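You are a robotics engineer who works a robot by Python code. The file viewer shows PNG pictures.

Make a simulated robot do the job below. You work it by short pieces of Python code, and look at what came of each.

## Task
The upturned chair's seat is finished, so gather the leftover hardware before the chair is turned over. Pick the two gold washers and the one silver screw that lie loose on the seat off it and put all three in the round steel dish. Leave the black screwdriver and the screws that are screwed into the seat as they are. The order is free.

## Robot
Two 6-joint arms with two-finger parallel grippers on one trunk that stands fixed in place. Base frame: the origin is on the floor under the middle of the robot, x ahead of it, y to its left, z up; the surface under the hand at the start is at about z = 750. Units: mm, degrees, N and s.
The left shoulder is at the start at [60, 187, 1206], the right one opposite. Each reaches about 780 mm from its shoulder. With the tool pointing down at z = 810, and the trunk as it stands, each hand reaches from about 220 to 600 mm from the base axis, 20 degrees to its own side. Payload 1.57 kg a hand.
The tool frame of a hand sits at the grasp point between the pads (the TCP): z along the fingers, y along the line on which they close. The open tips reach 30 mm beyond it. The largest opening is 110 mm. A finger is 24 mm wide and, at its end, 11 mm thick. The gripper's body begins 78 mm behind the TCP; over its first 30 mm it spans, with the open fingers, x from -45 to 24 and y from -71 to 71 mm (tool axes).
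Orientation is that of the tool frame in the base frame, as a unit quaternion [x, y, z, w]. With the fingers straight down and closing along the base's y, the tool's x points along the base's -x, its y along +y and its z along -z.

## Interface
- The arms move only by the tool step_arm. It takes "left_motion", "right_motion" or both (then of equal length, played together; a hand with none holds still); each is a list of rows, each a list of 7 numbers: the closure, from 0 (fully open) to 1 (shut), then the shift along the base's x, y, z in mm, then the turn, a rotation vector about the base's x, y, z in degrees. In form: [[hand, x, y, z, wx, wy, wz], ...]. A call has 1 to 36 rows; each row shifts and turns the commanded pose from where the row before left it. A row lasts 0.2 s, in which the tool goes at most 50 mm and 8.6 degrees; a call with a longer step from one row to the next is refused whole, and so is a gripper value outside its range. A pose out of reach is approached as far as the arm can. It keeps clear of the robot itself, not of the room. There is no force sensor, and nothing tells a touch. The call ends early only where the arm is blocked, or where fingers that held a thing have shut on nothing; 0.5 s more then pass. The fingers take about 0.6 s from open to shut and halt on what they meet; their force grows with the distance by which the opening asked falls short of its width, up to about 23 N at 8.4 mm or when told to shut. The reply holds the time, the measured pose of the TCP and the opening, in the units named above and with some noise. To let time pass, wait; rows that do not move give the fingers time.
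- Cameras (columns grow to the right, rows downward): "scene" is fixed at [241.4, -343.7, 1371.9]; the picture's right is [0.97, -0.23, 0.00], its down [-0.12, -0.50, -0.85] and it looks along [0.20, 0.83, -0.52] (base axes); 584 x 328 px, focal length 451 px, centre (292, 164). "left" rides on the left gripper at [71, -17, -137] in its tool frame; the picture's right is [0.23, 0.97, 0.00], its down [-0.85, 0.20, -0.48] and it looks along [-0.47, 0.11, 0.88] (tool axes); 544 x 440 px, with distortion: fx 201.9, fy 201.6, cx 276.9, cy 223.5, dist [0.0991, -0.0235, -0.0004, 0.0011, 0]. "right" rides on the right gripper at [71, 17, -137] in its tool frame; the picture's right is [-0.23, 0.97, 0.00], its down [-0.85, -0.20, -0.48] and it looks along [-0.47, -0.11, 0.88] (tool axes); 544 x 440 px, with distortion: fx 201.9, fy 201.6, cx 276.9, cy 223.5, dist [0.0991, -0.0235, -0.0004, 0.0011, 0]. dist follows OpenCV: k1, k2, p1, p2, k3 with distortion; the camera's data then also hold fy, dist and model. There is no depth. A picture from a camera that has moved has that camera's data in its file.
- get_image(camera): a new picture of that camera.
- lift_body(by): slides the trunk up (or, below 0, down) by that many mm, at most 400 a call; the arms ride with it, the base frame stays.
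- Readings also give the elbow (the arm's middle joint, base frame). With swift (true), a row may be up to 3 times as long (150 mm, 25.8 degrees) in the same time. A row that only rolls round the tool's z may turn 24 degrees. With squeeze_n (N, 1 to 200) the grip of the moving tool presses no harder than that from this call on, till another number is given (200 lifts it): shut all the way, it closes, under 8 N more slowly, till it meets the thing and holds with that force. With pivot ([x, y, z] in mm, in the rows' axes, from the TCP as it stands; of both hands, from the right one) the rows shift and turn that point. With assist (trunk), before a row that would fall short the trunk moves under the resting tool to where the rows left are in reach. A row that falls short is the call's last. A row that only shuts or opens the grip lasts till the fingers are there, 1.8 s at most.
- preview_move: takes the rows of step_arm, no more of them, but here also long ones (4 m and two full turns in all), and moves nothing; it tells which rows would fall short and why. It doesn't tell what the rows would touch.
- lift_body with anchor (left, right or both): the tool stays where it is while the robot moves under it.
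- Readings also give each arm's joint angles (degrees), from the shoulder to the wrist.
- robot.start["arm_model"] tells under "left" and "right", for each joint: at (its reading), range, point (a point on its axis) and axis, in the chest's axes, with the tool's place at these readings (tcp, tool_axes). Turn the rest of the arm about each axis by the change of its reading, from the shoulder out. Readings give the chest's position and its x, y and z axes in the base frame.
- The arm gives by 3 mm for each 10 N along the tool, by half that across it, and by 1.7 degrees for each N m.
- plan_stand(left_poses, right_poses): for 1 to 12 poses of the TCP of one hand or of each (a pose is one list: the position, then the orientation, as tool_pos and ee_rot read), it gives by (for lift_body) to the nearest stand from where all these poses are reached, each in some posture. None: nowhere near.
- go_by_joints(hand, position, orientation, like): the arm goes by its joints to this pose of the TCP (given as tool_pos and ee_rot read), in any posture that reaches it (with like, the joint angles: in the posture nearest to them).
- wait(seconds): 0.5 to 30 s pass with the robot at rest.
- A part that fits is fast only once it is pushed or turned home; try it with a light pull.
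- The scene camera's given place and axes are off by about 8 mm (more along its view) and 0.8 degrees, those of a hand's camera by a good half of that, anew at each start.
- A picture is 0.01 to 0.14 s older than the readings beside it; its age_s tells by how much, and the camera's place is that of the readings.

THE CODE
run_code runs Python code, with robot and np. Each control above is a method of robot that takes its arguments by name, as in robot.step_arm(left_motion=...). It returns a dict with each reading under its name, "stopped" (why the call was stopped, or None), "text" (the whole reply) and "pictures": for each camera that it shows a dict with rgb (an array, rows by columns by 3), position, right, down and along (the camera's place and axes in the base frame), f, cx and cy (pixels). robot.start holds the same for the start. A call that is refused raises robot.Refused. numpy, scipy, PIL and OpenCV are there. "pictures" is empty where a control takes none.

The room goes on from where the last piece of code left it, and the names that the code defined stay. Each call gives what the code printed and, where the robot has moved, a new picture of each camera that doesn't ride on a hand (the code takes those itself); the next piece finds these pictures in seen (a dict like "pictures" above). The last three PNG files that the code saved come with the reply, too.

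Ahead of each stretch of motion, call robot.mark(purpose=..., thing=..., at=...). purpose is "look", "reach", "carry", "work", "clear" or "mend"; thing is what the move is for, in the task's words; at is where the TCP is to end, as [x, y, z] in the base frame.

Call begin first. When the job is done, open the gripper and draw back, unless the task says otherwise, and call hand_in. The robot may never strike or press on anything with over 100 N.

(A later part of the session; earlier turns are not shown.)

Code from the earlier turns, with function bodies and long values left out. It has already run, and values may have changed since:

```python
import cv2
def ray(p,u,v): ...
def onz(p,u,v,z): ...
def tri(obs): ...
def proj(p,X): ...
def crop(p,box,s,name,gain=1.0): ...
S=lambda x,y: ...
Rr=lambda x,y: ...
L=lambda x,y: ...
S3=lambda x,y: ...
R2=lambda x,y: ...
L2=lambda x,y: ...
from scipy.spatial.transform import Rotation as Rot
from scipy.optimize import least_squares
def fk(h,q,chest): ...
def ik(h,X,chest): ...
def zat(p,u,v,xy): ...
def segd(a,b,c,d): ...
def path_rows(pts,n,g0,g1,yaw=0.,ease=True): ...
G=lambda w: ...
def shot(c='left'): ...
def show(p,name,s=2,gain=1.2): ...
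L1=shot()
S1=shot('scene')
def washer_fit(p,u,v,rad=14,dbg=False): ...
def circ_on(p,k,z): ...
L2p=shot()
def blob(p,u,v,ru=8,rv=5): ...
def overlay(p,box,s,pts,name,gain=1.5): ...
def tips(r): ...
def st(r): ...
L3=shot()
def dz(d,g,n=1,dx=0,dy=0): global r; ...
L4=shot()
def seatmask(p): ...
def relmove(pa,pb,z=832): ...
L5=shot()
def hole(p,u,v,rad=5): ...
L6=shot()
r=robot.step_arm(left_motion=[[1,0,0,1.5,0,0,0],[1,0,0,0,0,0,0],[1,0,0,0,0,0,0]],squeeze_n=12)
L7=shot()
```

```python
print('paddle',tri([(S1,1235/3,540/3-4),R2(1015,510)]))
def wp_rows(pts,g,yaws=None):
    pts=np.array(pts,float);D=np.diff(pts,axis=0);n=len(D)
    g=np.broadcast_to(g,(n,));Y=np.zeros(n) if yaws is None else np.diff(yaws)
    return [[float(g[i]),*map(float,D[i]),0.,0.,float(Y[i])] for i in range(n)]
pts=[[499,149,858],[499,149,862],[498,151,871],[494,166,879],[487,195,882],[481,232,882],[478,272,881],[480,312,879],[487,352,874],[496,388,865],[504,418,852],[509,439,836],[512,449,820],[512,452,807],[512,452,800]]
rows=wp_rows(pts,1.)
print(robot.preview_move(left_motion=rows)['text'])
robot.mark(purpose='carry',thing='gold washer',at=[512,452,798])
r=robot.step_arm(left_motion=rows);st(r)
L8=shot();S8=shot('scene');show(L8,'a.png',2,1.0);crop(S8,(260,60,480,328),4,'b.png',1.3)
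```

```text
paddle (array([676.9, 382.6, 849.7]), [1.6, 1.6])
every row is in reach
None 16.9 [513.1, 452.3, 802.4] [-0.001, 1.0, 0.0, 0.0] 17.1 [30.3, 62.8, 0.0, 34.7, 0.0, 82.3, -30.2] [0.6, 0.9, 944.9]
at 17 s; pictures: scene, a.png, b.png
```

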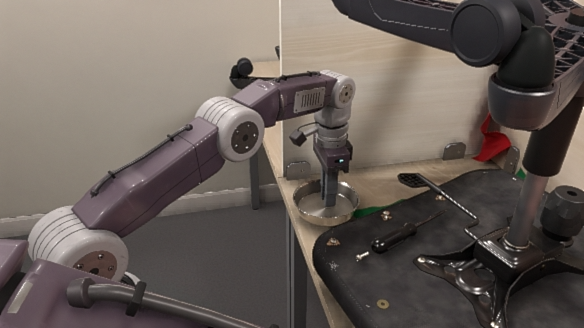

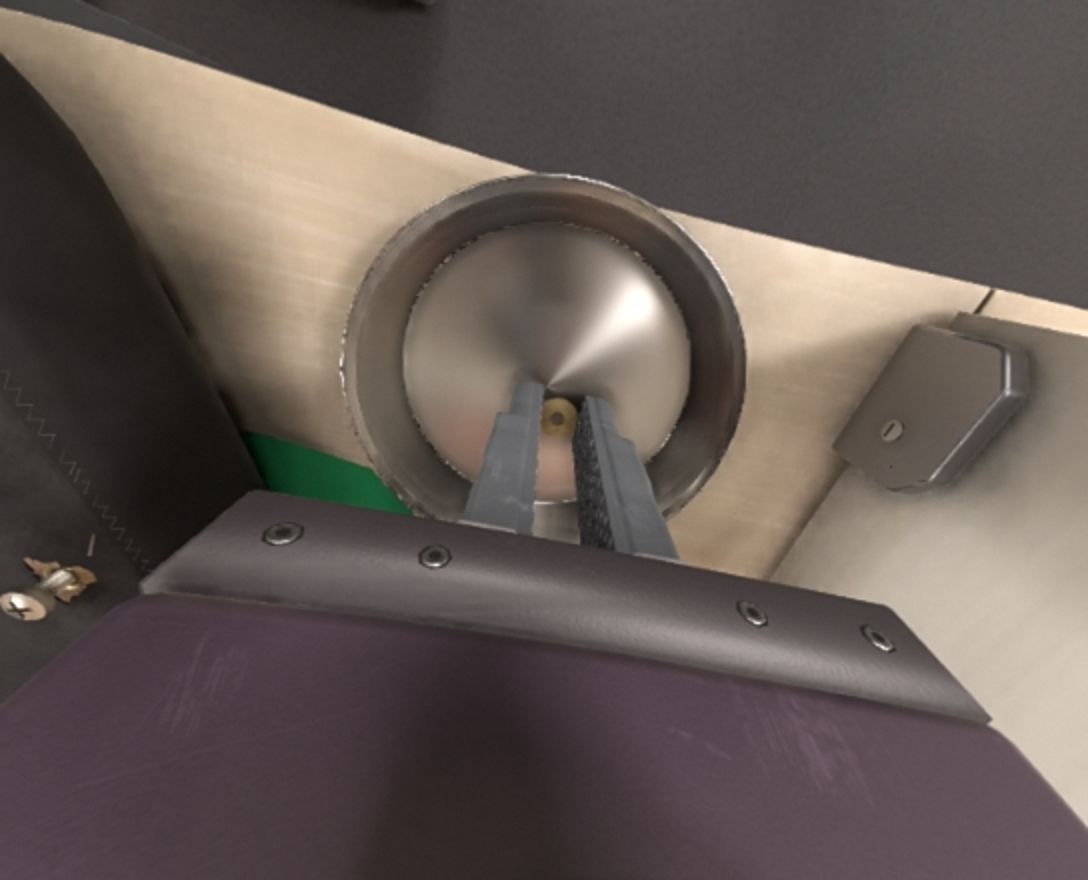

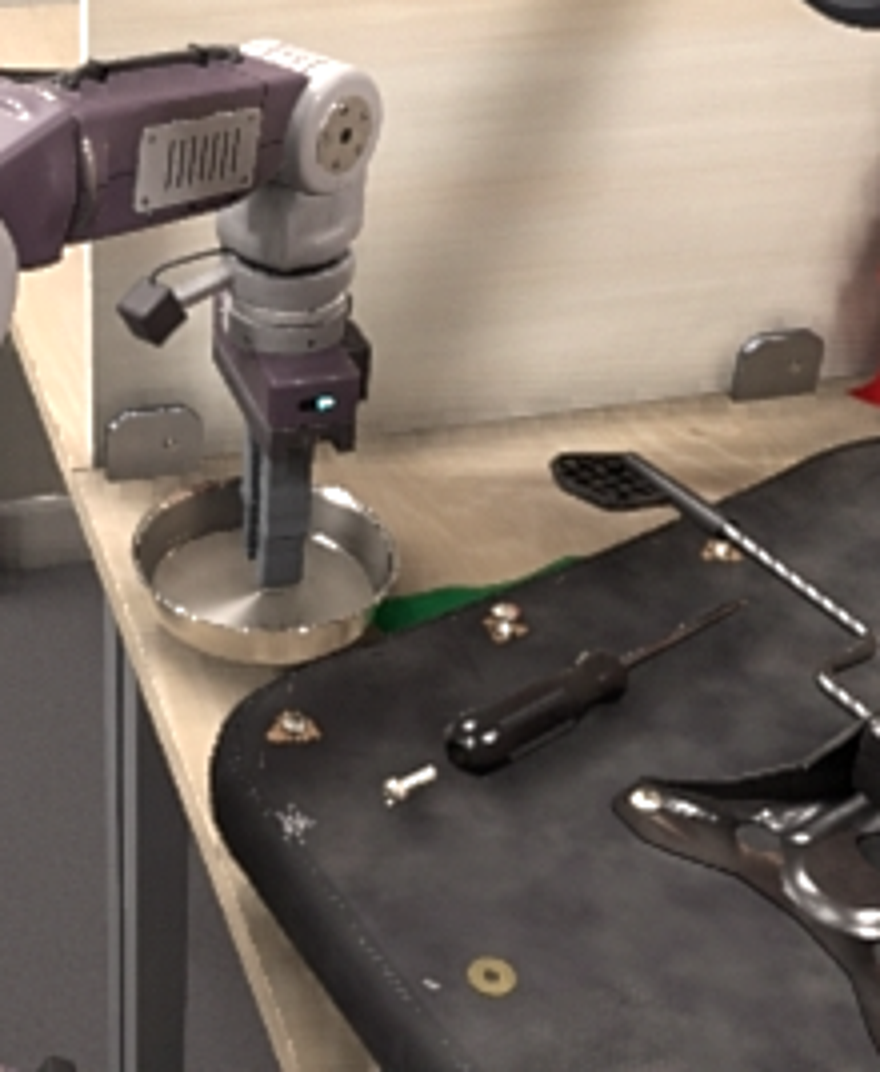

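```python
print(tri([(L8,549/2-.5,389/2-.5),(L2p,944/2-.5,496/2-.5),(L1,770/2-.5,545/2-.5)]))
off=onz(L6,220.75,187.15,834)-onz(L6,278.2,209,834);print(off)
robot.mark(purpose='carry',thing='gold washer',at=[513,452,796])
dz(-6,1.,2)
robot.mark(purpose='clear',thing='gold washer',at=[513,452,796])
r=robot.step_arm(left_motion=[[G(32),0,0,0,0,0,0]]);st(r)
L9=shot();crop(L9,(160,70,400,290),4,'a.png',1.0)
tx,ty=499+off[0],149+off[1]
pts=[[512,452,794],[512,452,803],[510,446,824],[504,424,849],[494,388,867],[483,345,877],[478,298,881],[478,250,882],[480,203,882],[484,160,882],[488,125,880],[tx,ty+7,875],[tx,ty,868]]
robot.mark(purpose='reach',thing='second gold washer',at=[float(tx),float(ty),859])
r=robot.step_arm(left_motion=wp_rows(pts,G(32)));st(r)
L10=shot();crop(L10,(200,160,350,270),8,'b.png',1.5)
```

```text
(array([503.6, 447.3, 766. ]), [0.3, 0.5, 0.5])
[ -8.3 -50.7   0. ]
None 17.6 [512.9, 452.3, 794.0] [-0.001, 1.0, 0.0, 0.0] 17.1 [30.4, 62.8, 0.0, 36.4, 0.0, 80.7, -30.3] [0.6, 0.9, 944.9]
None 18.4 [512.6, 452.1, 793.7] [-0.001, 1.0, 0.0, 0.0] 32.2 [30.4, 62.8, 0.0, 36.6, 0.0, 80.7, -30.3] [0.6, 0.9, 944.9]
None 21.9 [490.2, 98.7, 868.0] [-0.001, 1.0, 0.0, 0.0] 32.2 [-11.6, 34.6, 0.0, 74.4, 0.0, 70.9, 11.8] [1.6, -1.7, 945.3]
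at 22 s; pictures: scene, a.png, b.png
```

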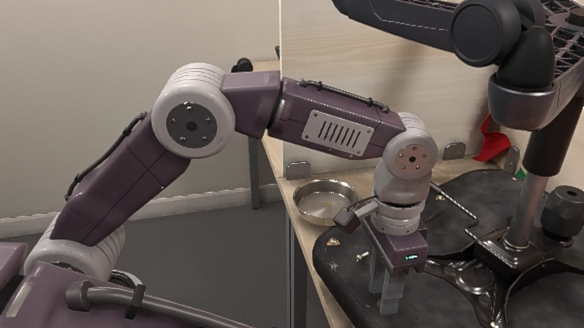

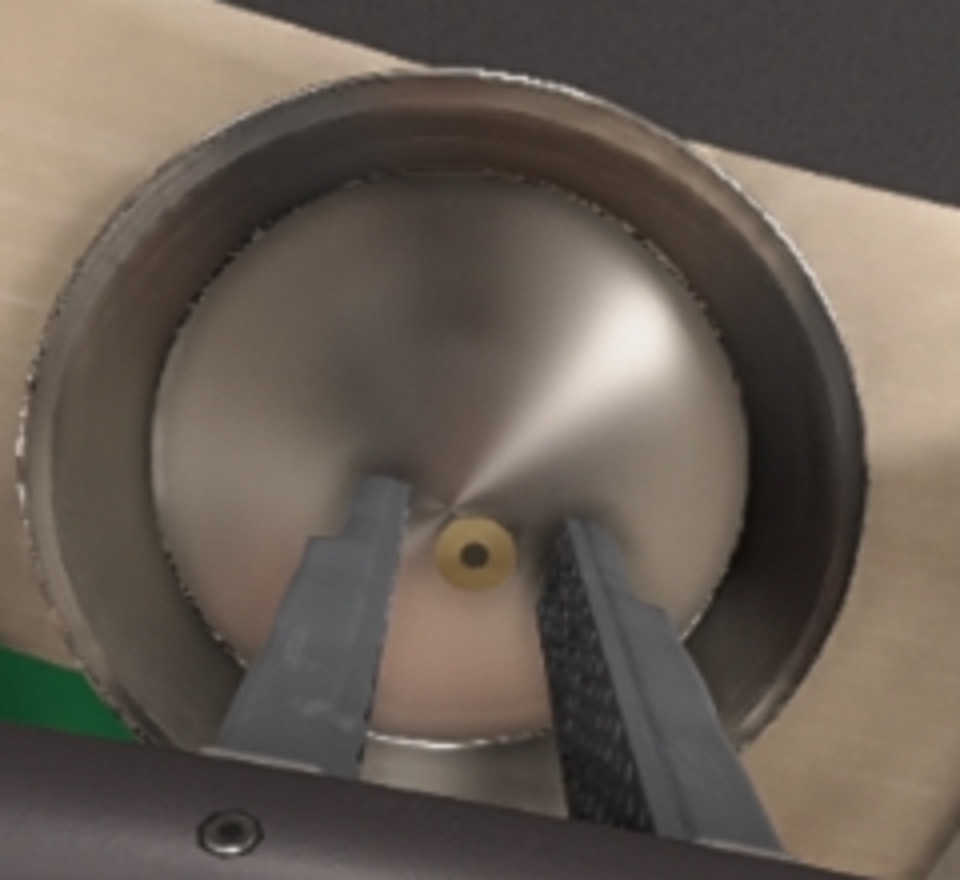

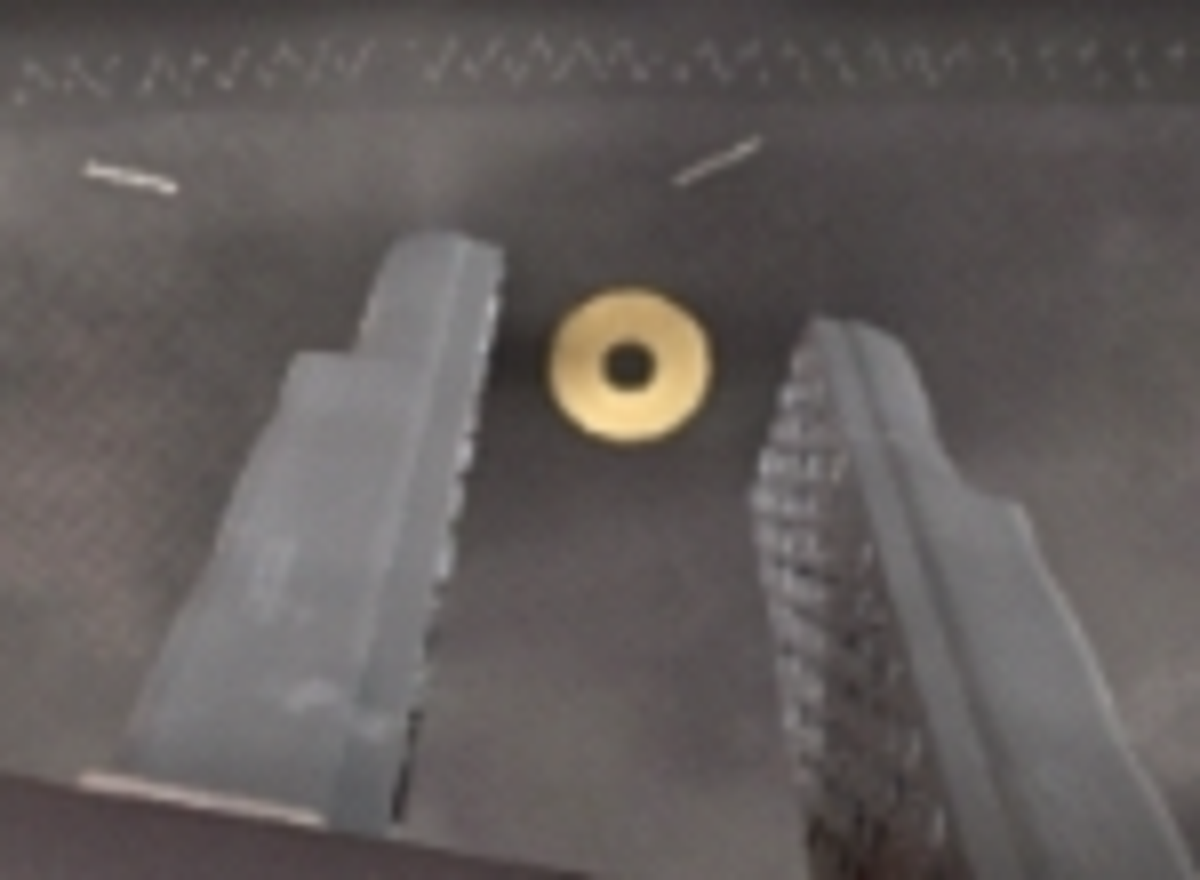

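```python
r=robot.step_arm(left_motion=[[G(32),0,0,-5,0,0,0],[G(32),0,0,-3.5,0,0,0],[G(32),0,0,-1.7,0,0,0],[G(32),0,0,0,0,0,0],[1,0,0,0,0,0,0]],squeeze_n=12);st(r)
L11=shot();crop(L11,(200,160,350,270),8,'a.png',1.5);print(hole(L11,278,209),hole(L7,278,209))
```

```text
None 24.0 [489.7, 98.6, 859.3] [-0.001, 1.0, 0.0, 0.001] 17.0 [-11.6, 35.0, 0.0, 75.9, 0.0, 69.0, 11.7] [1.5, -1.8, 945.3]
[277.9 208.4] [278.  208.6]
at 24 s; pictures: scene, a.png
```

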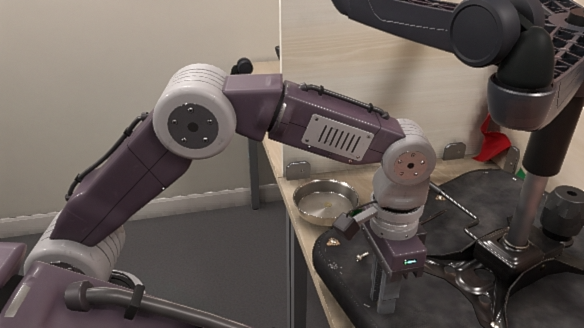

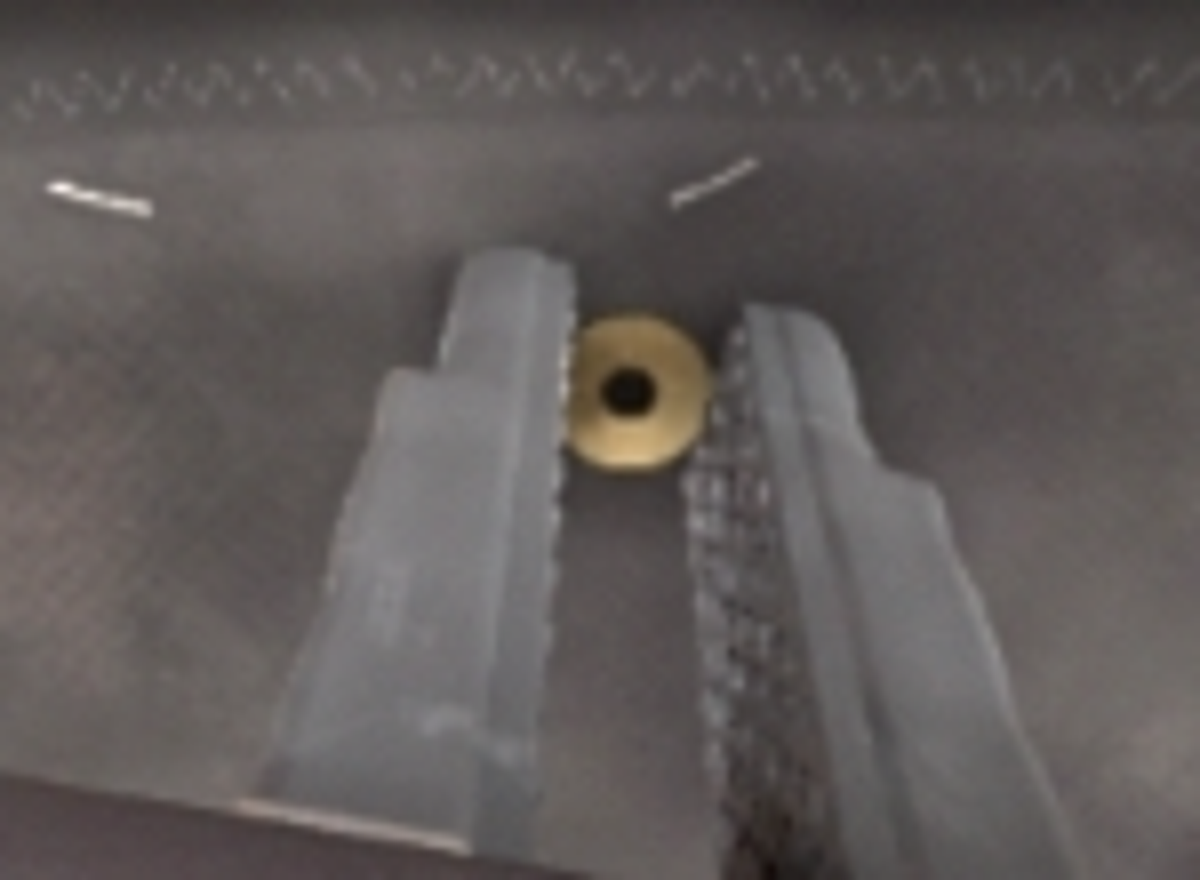

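```python
pts=[[tx,ty,857.8],[tx,ty,862],[tx,ty+2,871],[488,ty+18,879],[484,148,882],[480,188,882],[478,230,882],[477,272,881],[477,314,879],[478,354,874],[480,390,865],[482,420,852],[483,441,836],[484,451,819],[484,454,805],[484,454,797],[484,454,793.5]]
robot.mark(purpose='carry',thing='second gold washer',at=[484,454,794])
r=robot.step_arm(left_motion=wp_rows(pts,1.));st(r)
L12=shot();crop(L12,(160,70,400,290),4,'a.png',1.0)
ref=onz(L6,278.2,209,834)
f=lambda x,y,z:onz(L6,200+x/8-.5,160+y/8-.5,z)-ref+[499,149,831]
print('head',f(1112,418,838),'L',f(1055,420,838),'R',f(1170,420,838),'top',f(1110,372,838),'neck',f(1118,462,837),'tip',f(1124,603,835.5),'handle',f(1100,672,845),f(1100,715,845))
print('scene',[onz(S8,260+x/4-.5,60+y/4-.5-4,z) for x,y,z in [(392,790,835),(435,772,832),(455,755,842)]])
```

```text
None 28.3 [483.8, 455.0, 794.2] [-0.001, 1.0, 0.0, 0.0] 17.0 [32.1, 54.1, 0.0, 54.5, 0.0, 71.4, -32.0] [1.1, 1.4, 946.0]
head [488.1 199.4 835. ] L [489.6 193.6 835. ] R [486.9 205.4 835. ] top [483.1 197.2 835. ] neck [493.3 202.5 834. ] tip [511.  210.6 832.5] handle [515.2 206.7 842. ] [520.7 208.8 842. ]
scene [array([488.3, 200.9, 835. ]), array([512.2, 210.4, 832. ]), array([519.8, 208.4, 842. ])]
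at 28 s; pictures: scene, a.png
```

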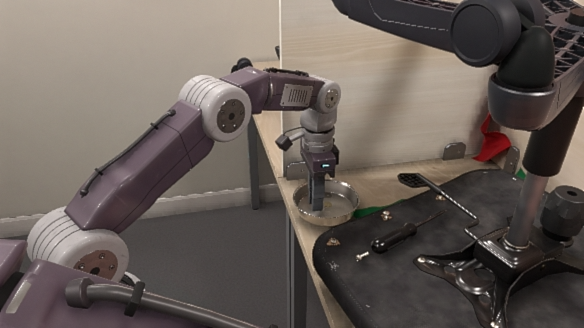

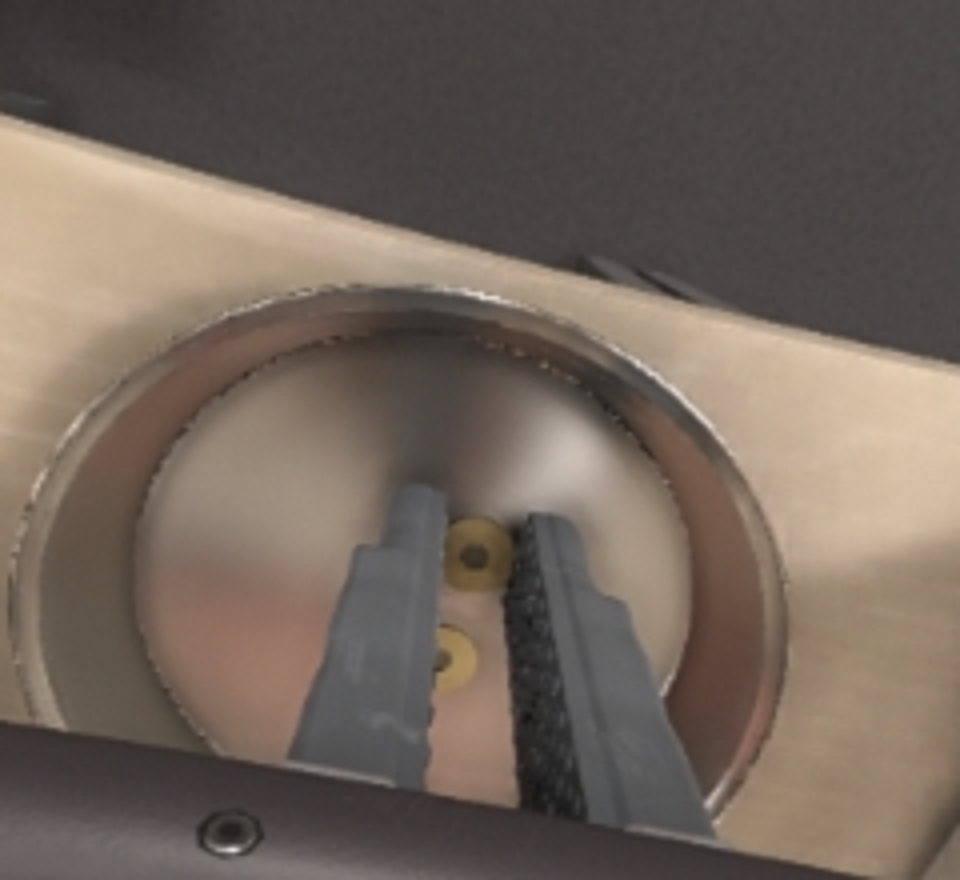

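```python
robot.mark(purpose='clear',thing='second gold washer',at=[484,454,794])
r=robot.step_arm(left_motion=[[G(28),0,0,0,0,0,0]]);st(r)
L13=shot();crop(L13,(160,70,400,290),3,'a.png',1.0)
pts=[[484,454,793.5],[484,454,803],[484,448,824],[483,426,849],[481,390,867],[479,347,877],[479,302,881],[481,260,882],[485,226,882],[488.5,206,880],[490,200.4,875]]
yaws=[0,0,0.5,3,7,11.5,16,20,23.5,25.3,25.8]
robot.mark(purpose='reach',thing='silver screw',at=[490,200.4,860])
r=robot.step_arm(left_motion=wp_rows(pts,G(28),yaws));st(r)
L14=shot();crop(L14,(200,160,350,270),8,'b.png',1.3)
```

```text
None 29.1 [483.7, 455.5, 794.2] [-0.001, 1.0, 0.001, -0.001] 27.8 [32.2, 54.3, 0.0, 54.2, 0.0, 71.6, -32.1] [1.1, 1.3, 946.0]
None 31.7 [490.4, 200.9, 874.8] [-0.221, 0.975, -0.001, -0.001] 27.9 [1.9, 32.6, 0.0, 76.3, 0.1, 71.2, 23.6] [1.2, 0.1, 946.3]
at 32 s; pictures: scene, a.png, b.png
```

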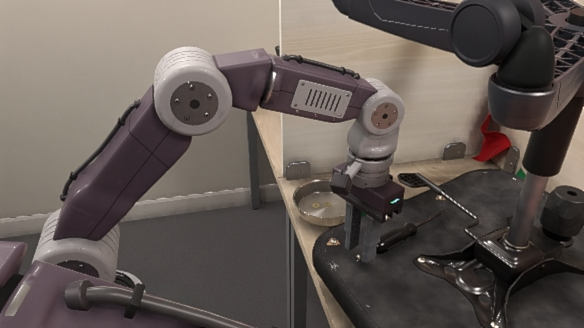

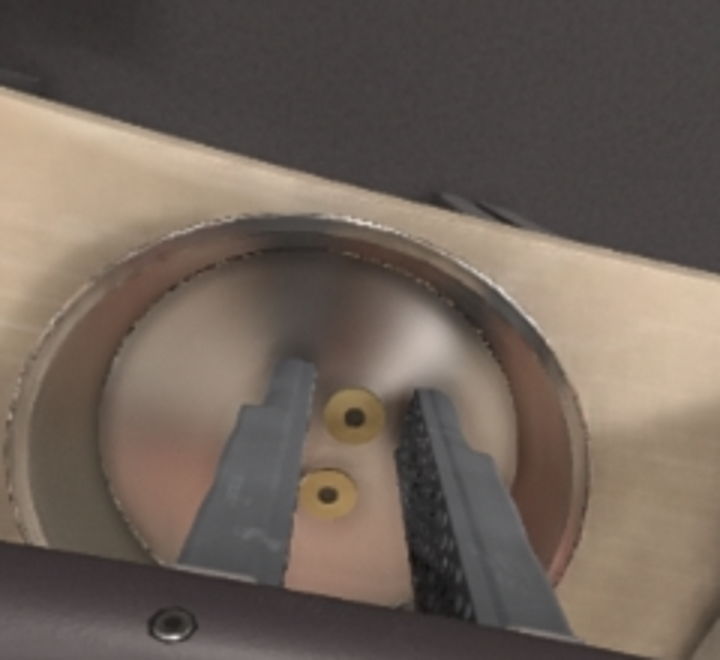

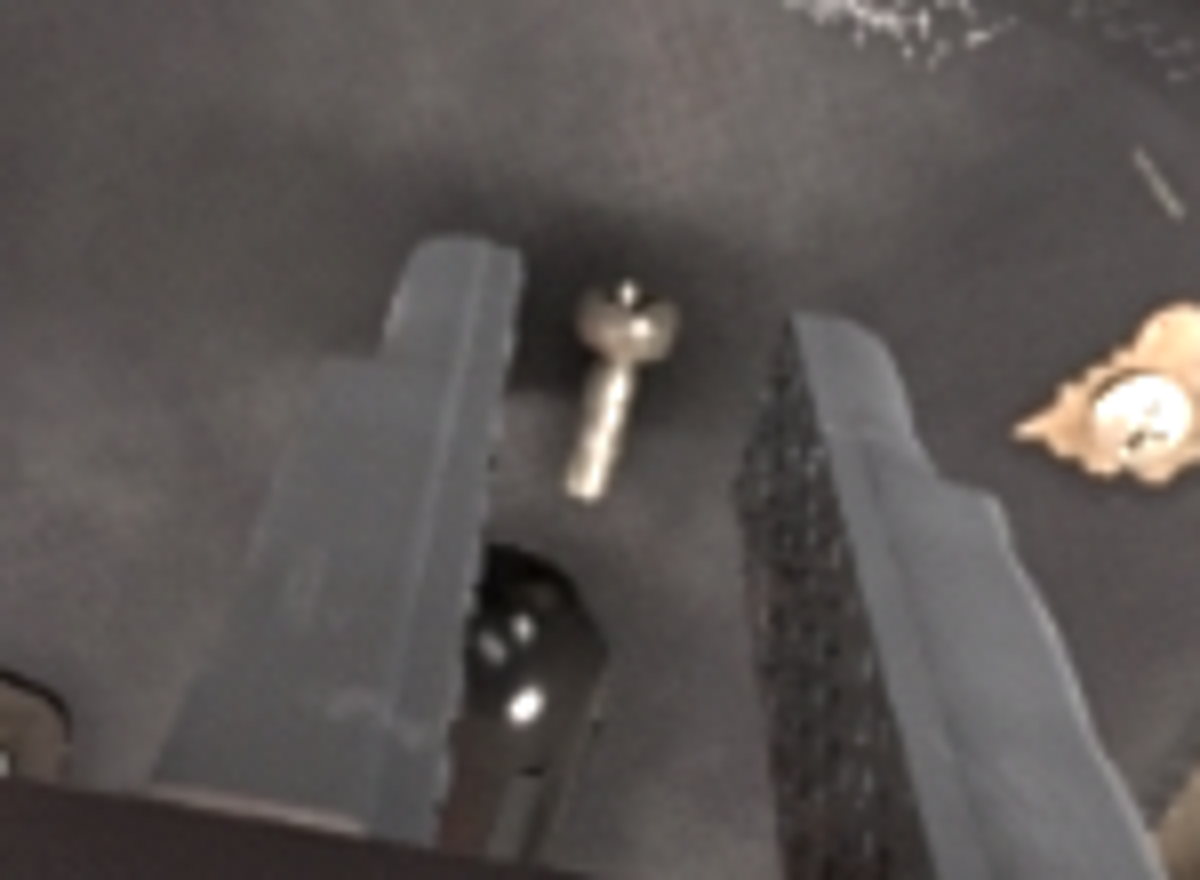

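```python
r=robot.step_arm(left_motion=[[G(28),0,0,-7,0,0,0],[G(28),0,0,-5,0,0,0],[G(28),0,0,-2.5,0,0,0],[G(28),0,0,0,0,0,0],[1,0,0,0,0,0,0]],squeeze_n=12);st(r)
L15=shot();crop(L15,(200,160,350,270),8,'a.png',1.3)
```

```text
None 33.7 [490.1, 201.3, 862.2] [-0.221, 0.975, -0.001, -0.002] 11.0 [1.9, 33.3, 0.0, 78.3, 0.1, 68.6, 23.7] [1.2, -0.0, 946.3]
at 34 s; pictures: scene, a.png
```

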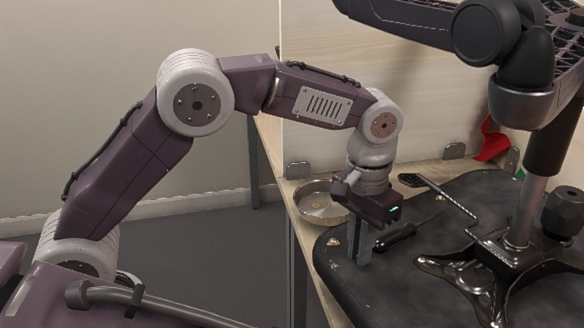

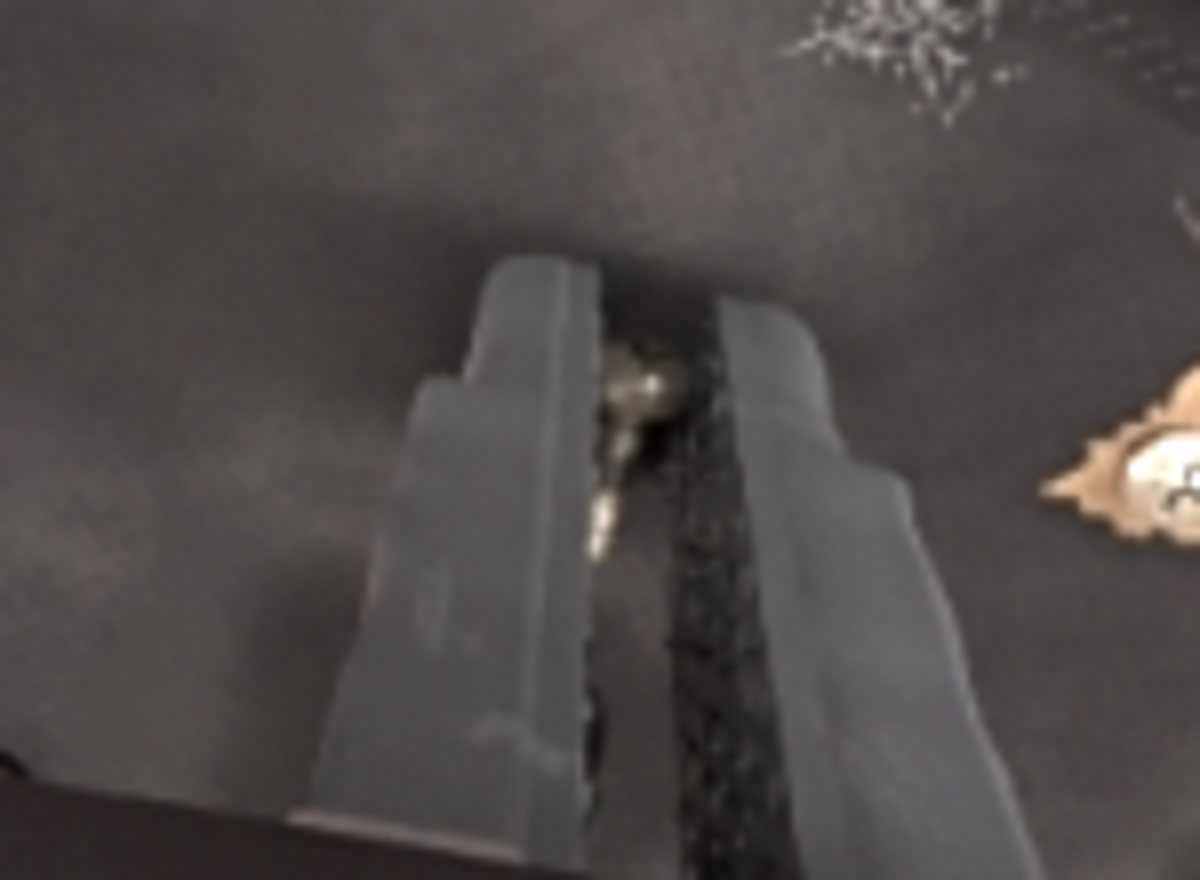

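```python
pts=[[490,200.4,860.5],[490,200.4,865],[488,201,874],[484,213,881],[480,240,882],[479,276,881],[482,314,879],[488,352,873],[494,386,863],[498,408,848],[500,418,831],[500,420,818]]
robot.mark(purpose='carry',thing='silver screw',at=[500,420,797])
r=robot.step_arm(left_motion=wp_rows(pts,1.));st(r)
L16=shot();crop(L16,(160,70,400,290),4,'a.png',1.2)
```

```text
None 36.3 [499.7, 418.6, 819.6] [-0.221, 0.975, -0.003, -0.003] 11.0 [27.8, 52.3, 0.0, 52.3, 0.0, 75.7, -2.3] [0.8, 0.4, 946.0]
at 36 s; pictures: scene, a.png
```

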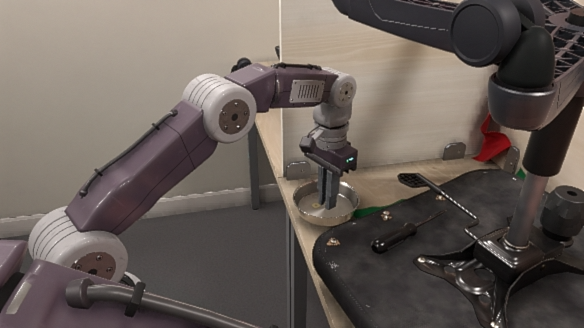

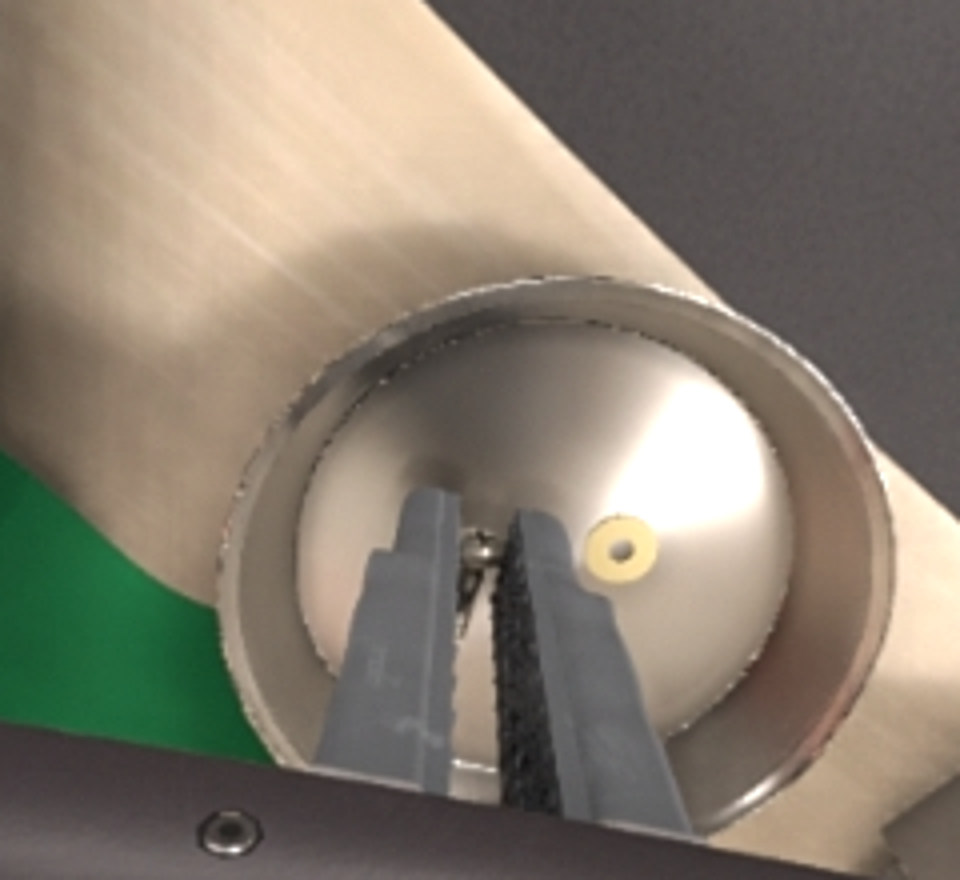

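```python
robot.mark(purpose='carry',thing='silver screw',at=[500,420,796])
r=robot.step_arm(left_motion=[[1,0,0.5,-10,0,0,0],[1,0,0.5,-8,0,0,0],[1,0,0,-4,0,0,0]]);st(r)
robot.mark(purpose='clear',thing='silver screw',at=[410,410,905])
r=robot.step_arm(left_motion=[[G(24),0,0,0,0,0,0]]);st(r)
L17=shot();crop(L17,(160,70,400,290),3,'a.png',1.2)
pts=[[500,421,796],[500,421,805],[499,421,825],[493,420,850],[477,418,874],[453,415,892],[428,412,902],[410,410,905]]
r=robot.step_arm(left_motion=wp_rows(pts,[G(24),G(24),G(24),G(24),G(55),G(85),0]));st(r)
L18=shot();S18=shot('scene');crop(L18,(130,130,400,300),4,'b.png',1.2);crop(S18,(260,0,584,328),3,'c.png',1.3)
```

```text
None 37.3 [500.4, 421.5, 795.5] [-0.221, 0.975, -0.002, -0.003] 11.0 [28.0, 53.7, 0.0, 54.8, 0.0, 71.8, -2.4] [0.9, 0.4, 946.0]
None 37.9 [500.0, 421.3, 795.5] [-0.225, 0.974, -0.001, -0.003] 24.0 [28.0, 53.6, 0.0, 54.9, 0.0, 71.8, -1.9] [0.9, 0.4, 946.0]
None 39.8 [408.4, 411.4, 904.3] [-0.221, 0.975, 0.001, 0.0] 110.0 [32.5, 27.6, 0.0, 78.0, -0.1, 74.2, -6.9] [0.6, 0.4, 946.0]
at 40 s; pictures: scene, a.png, b.png, c.png
```

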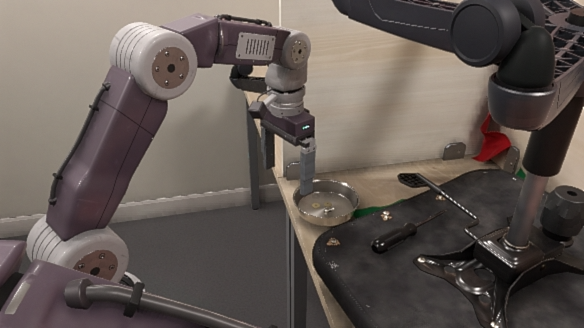

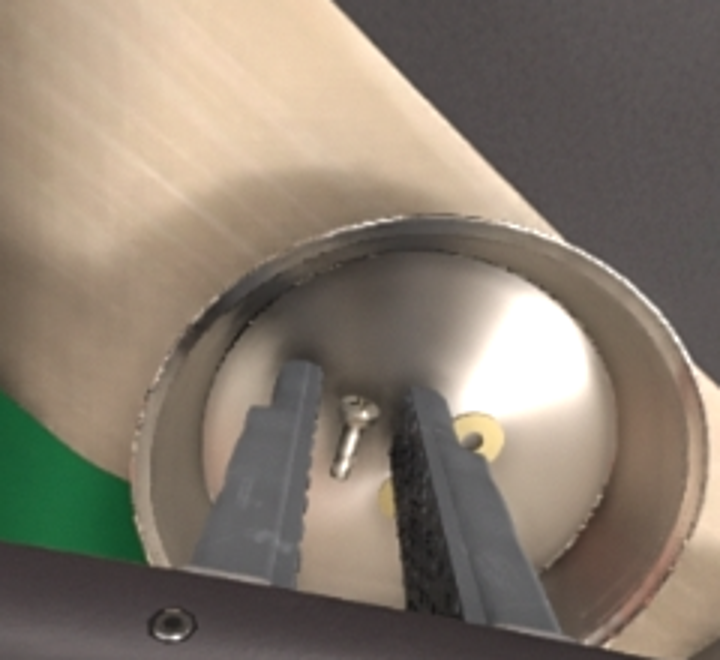

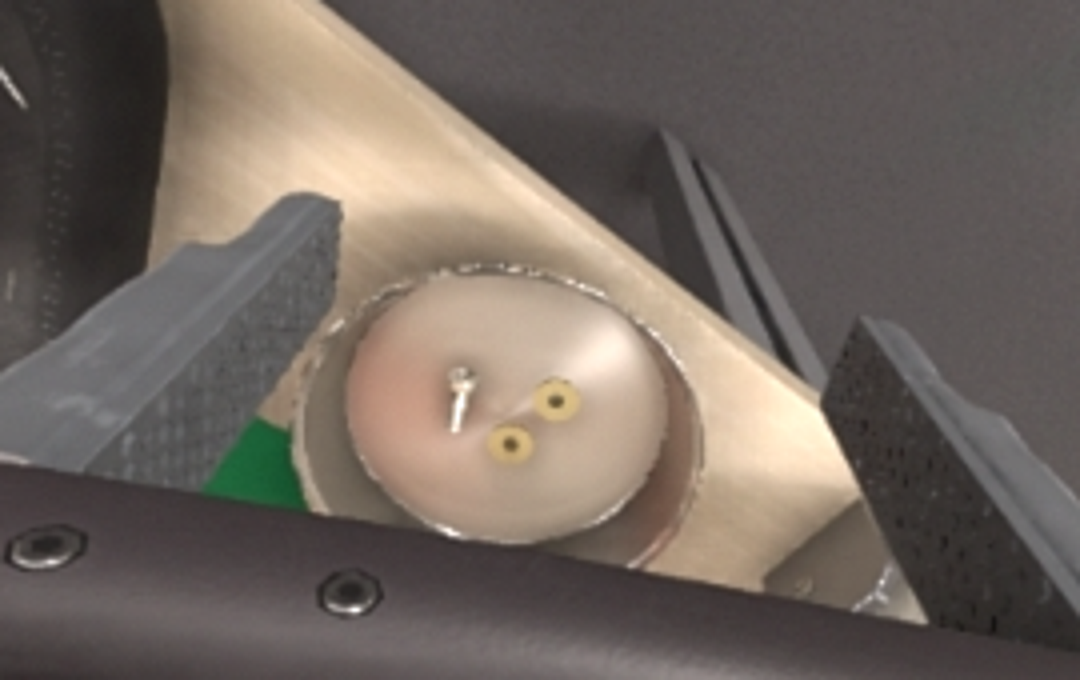

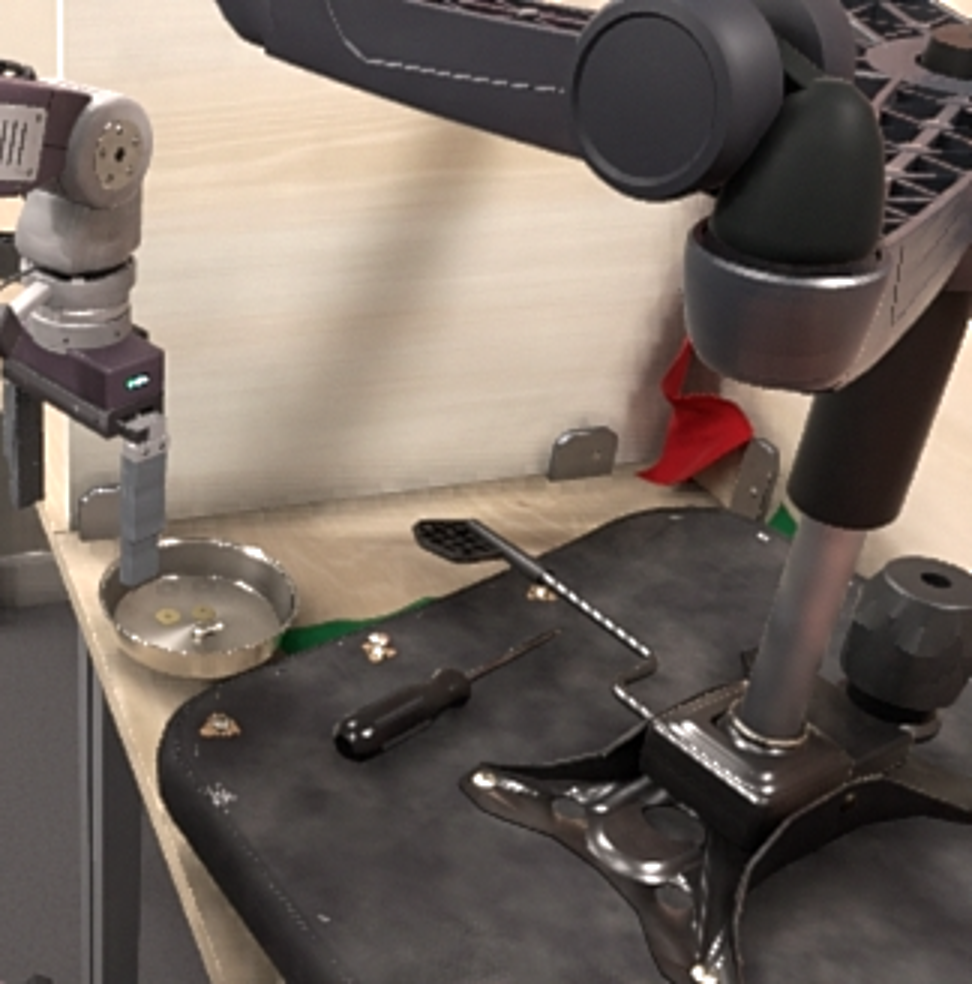

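Request:
hand_in()

```text
Handed in.
```

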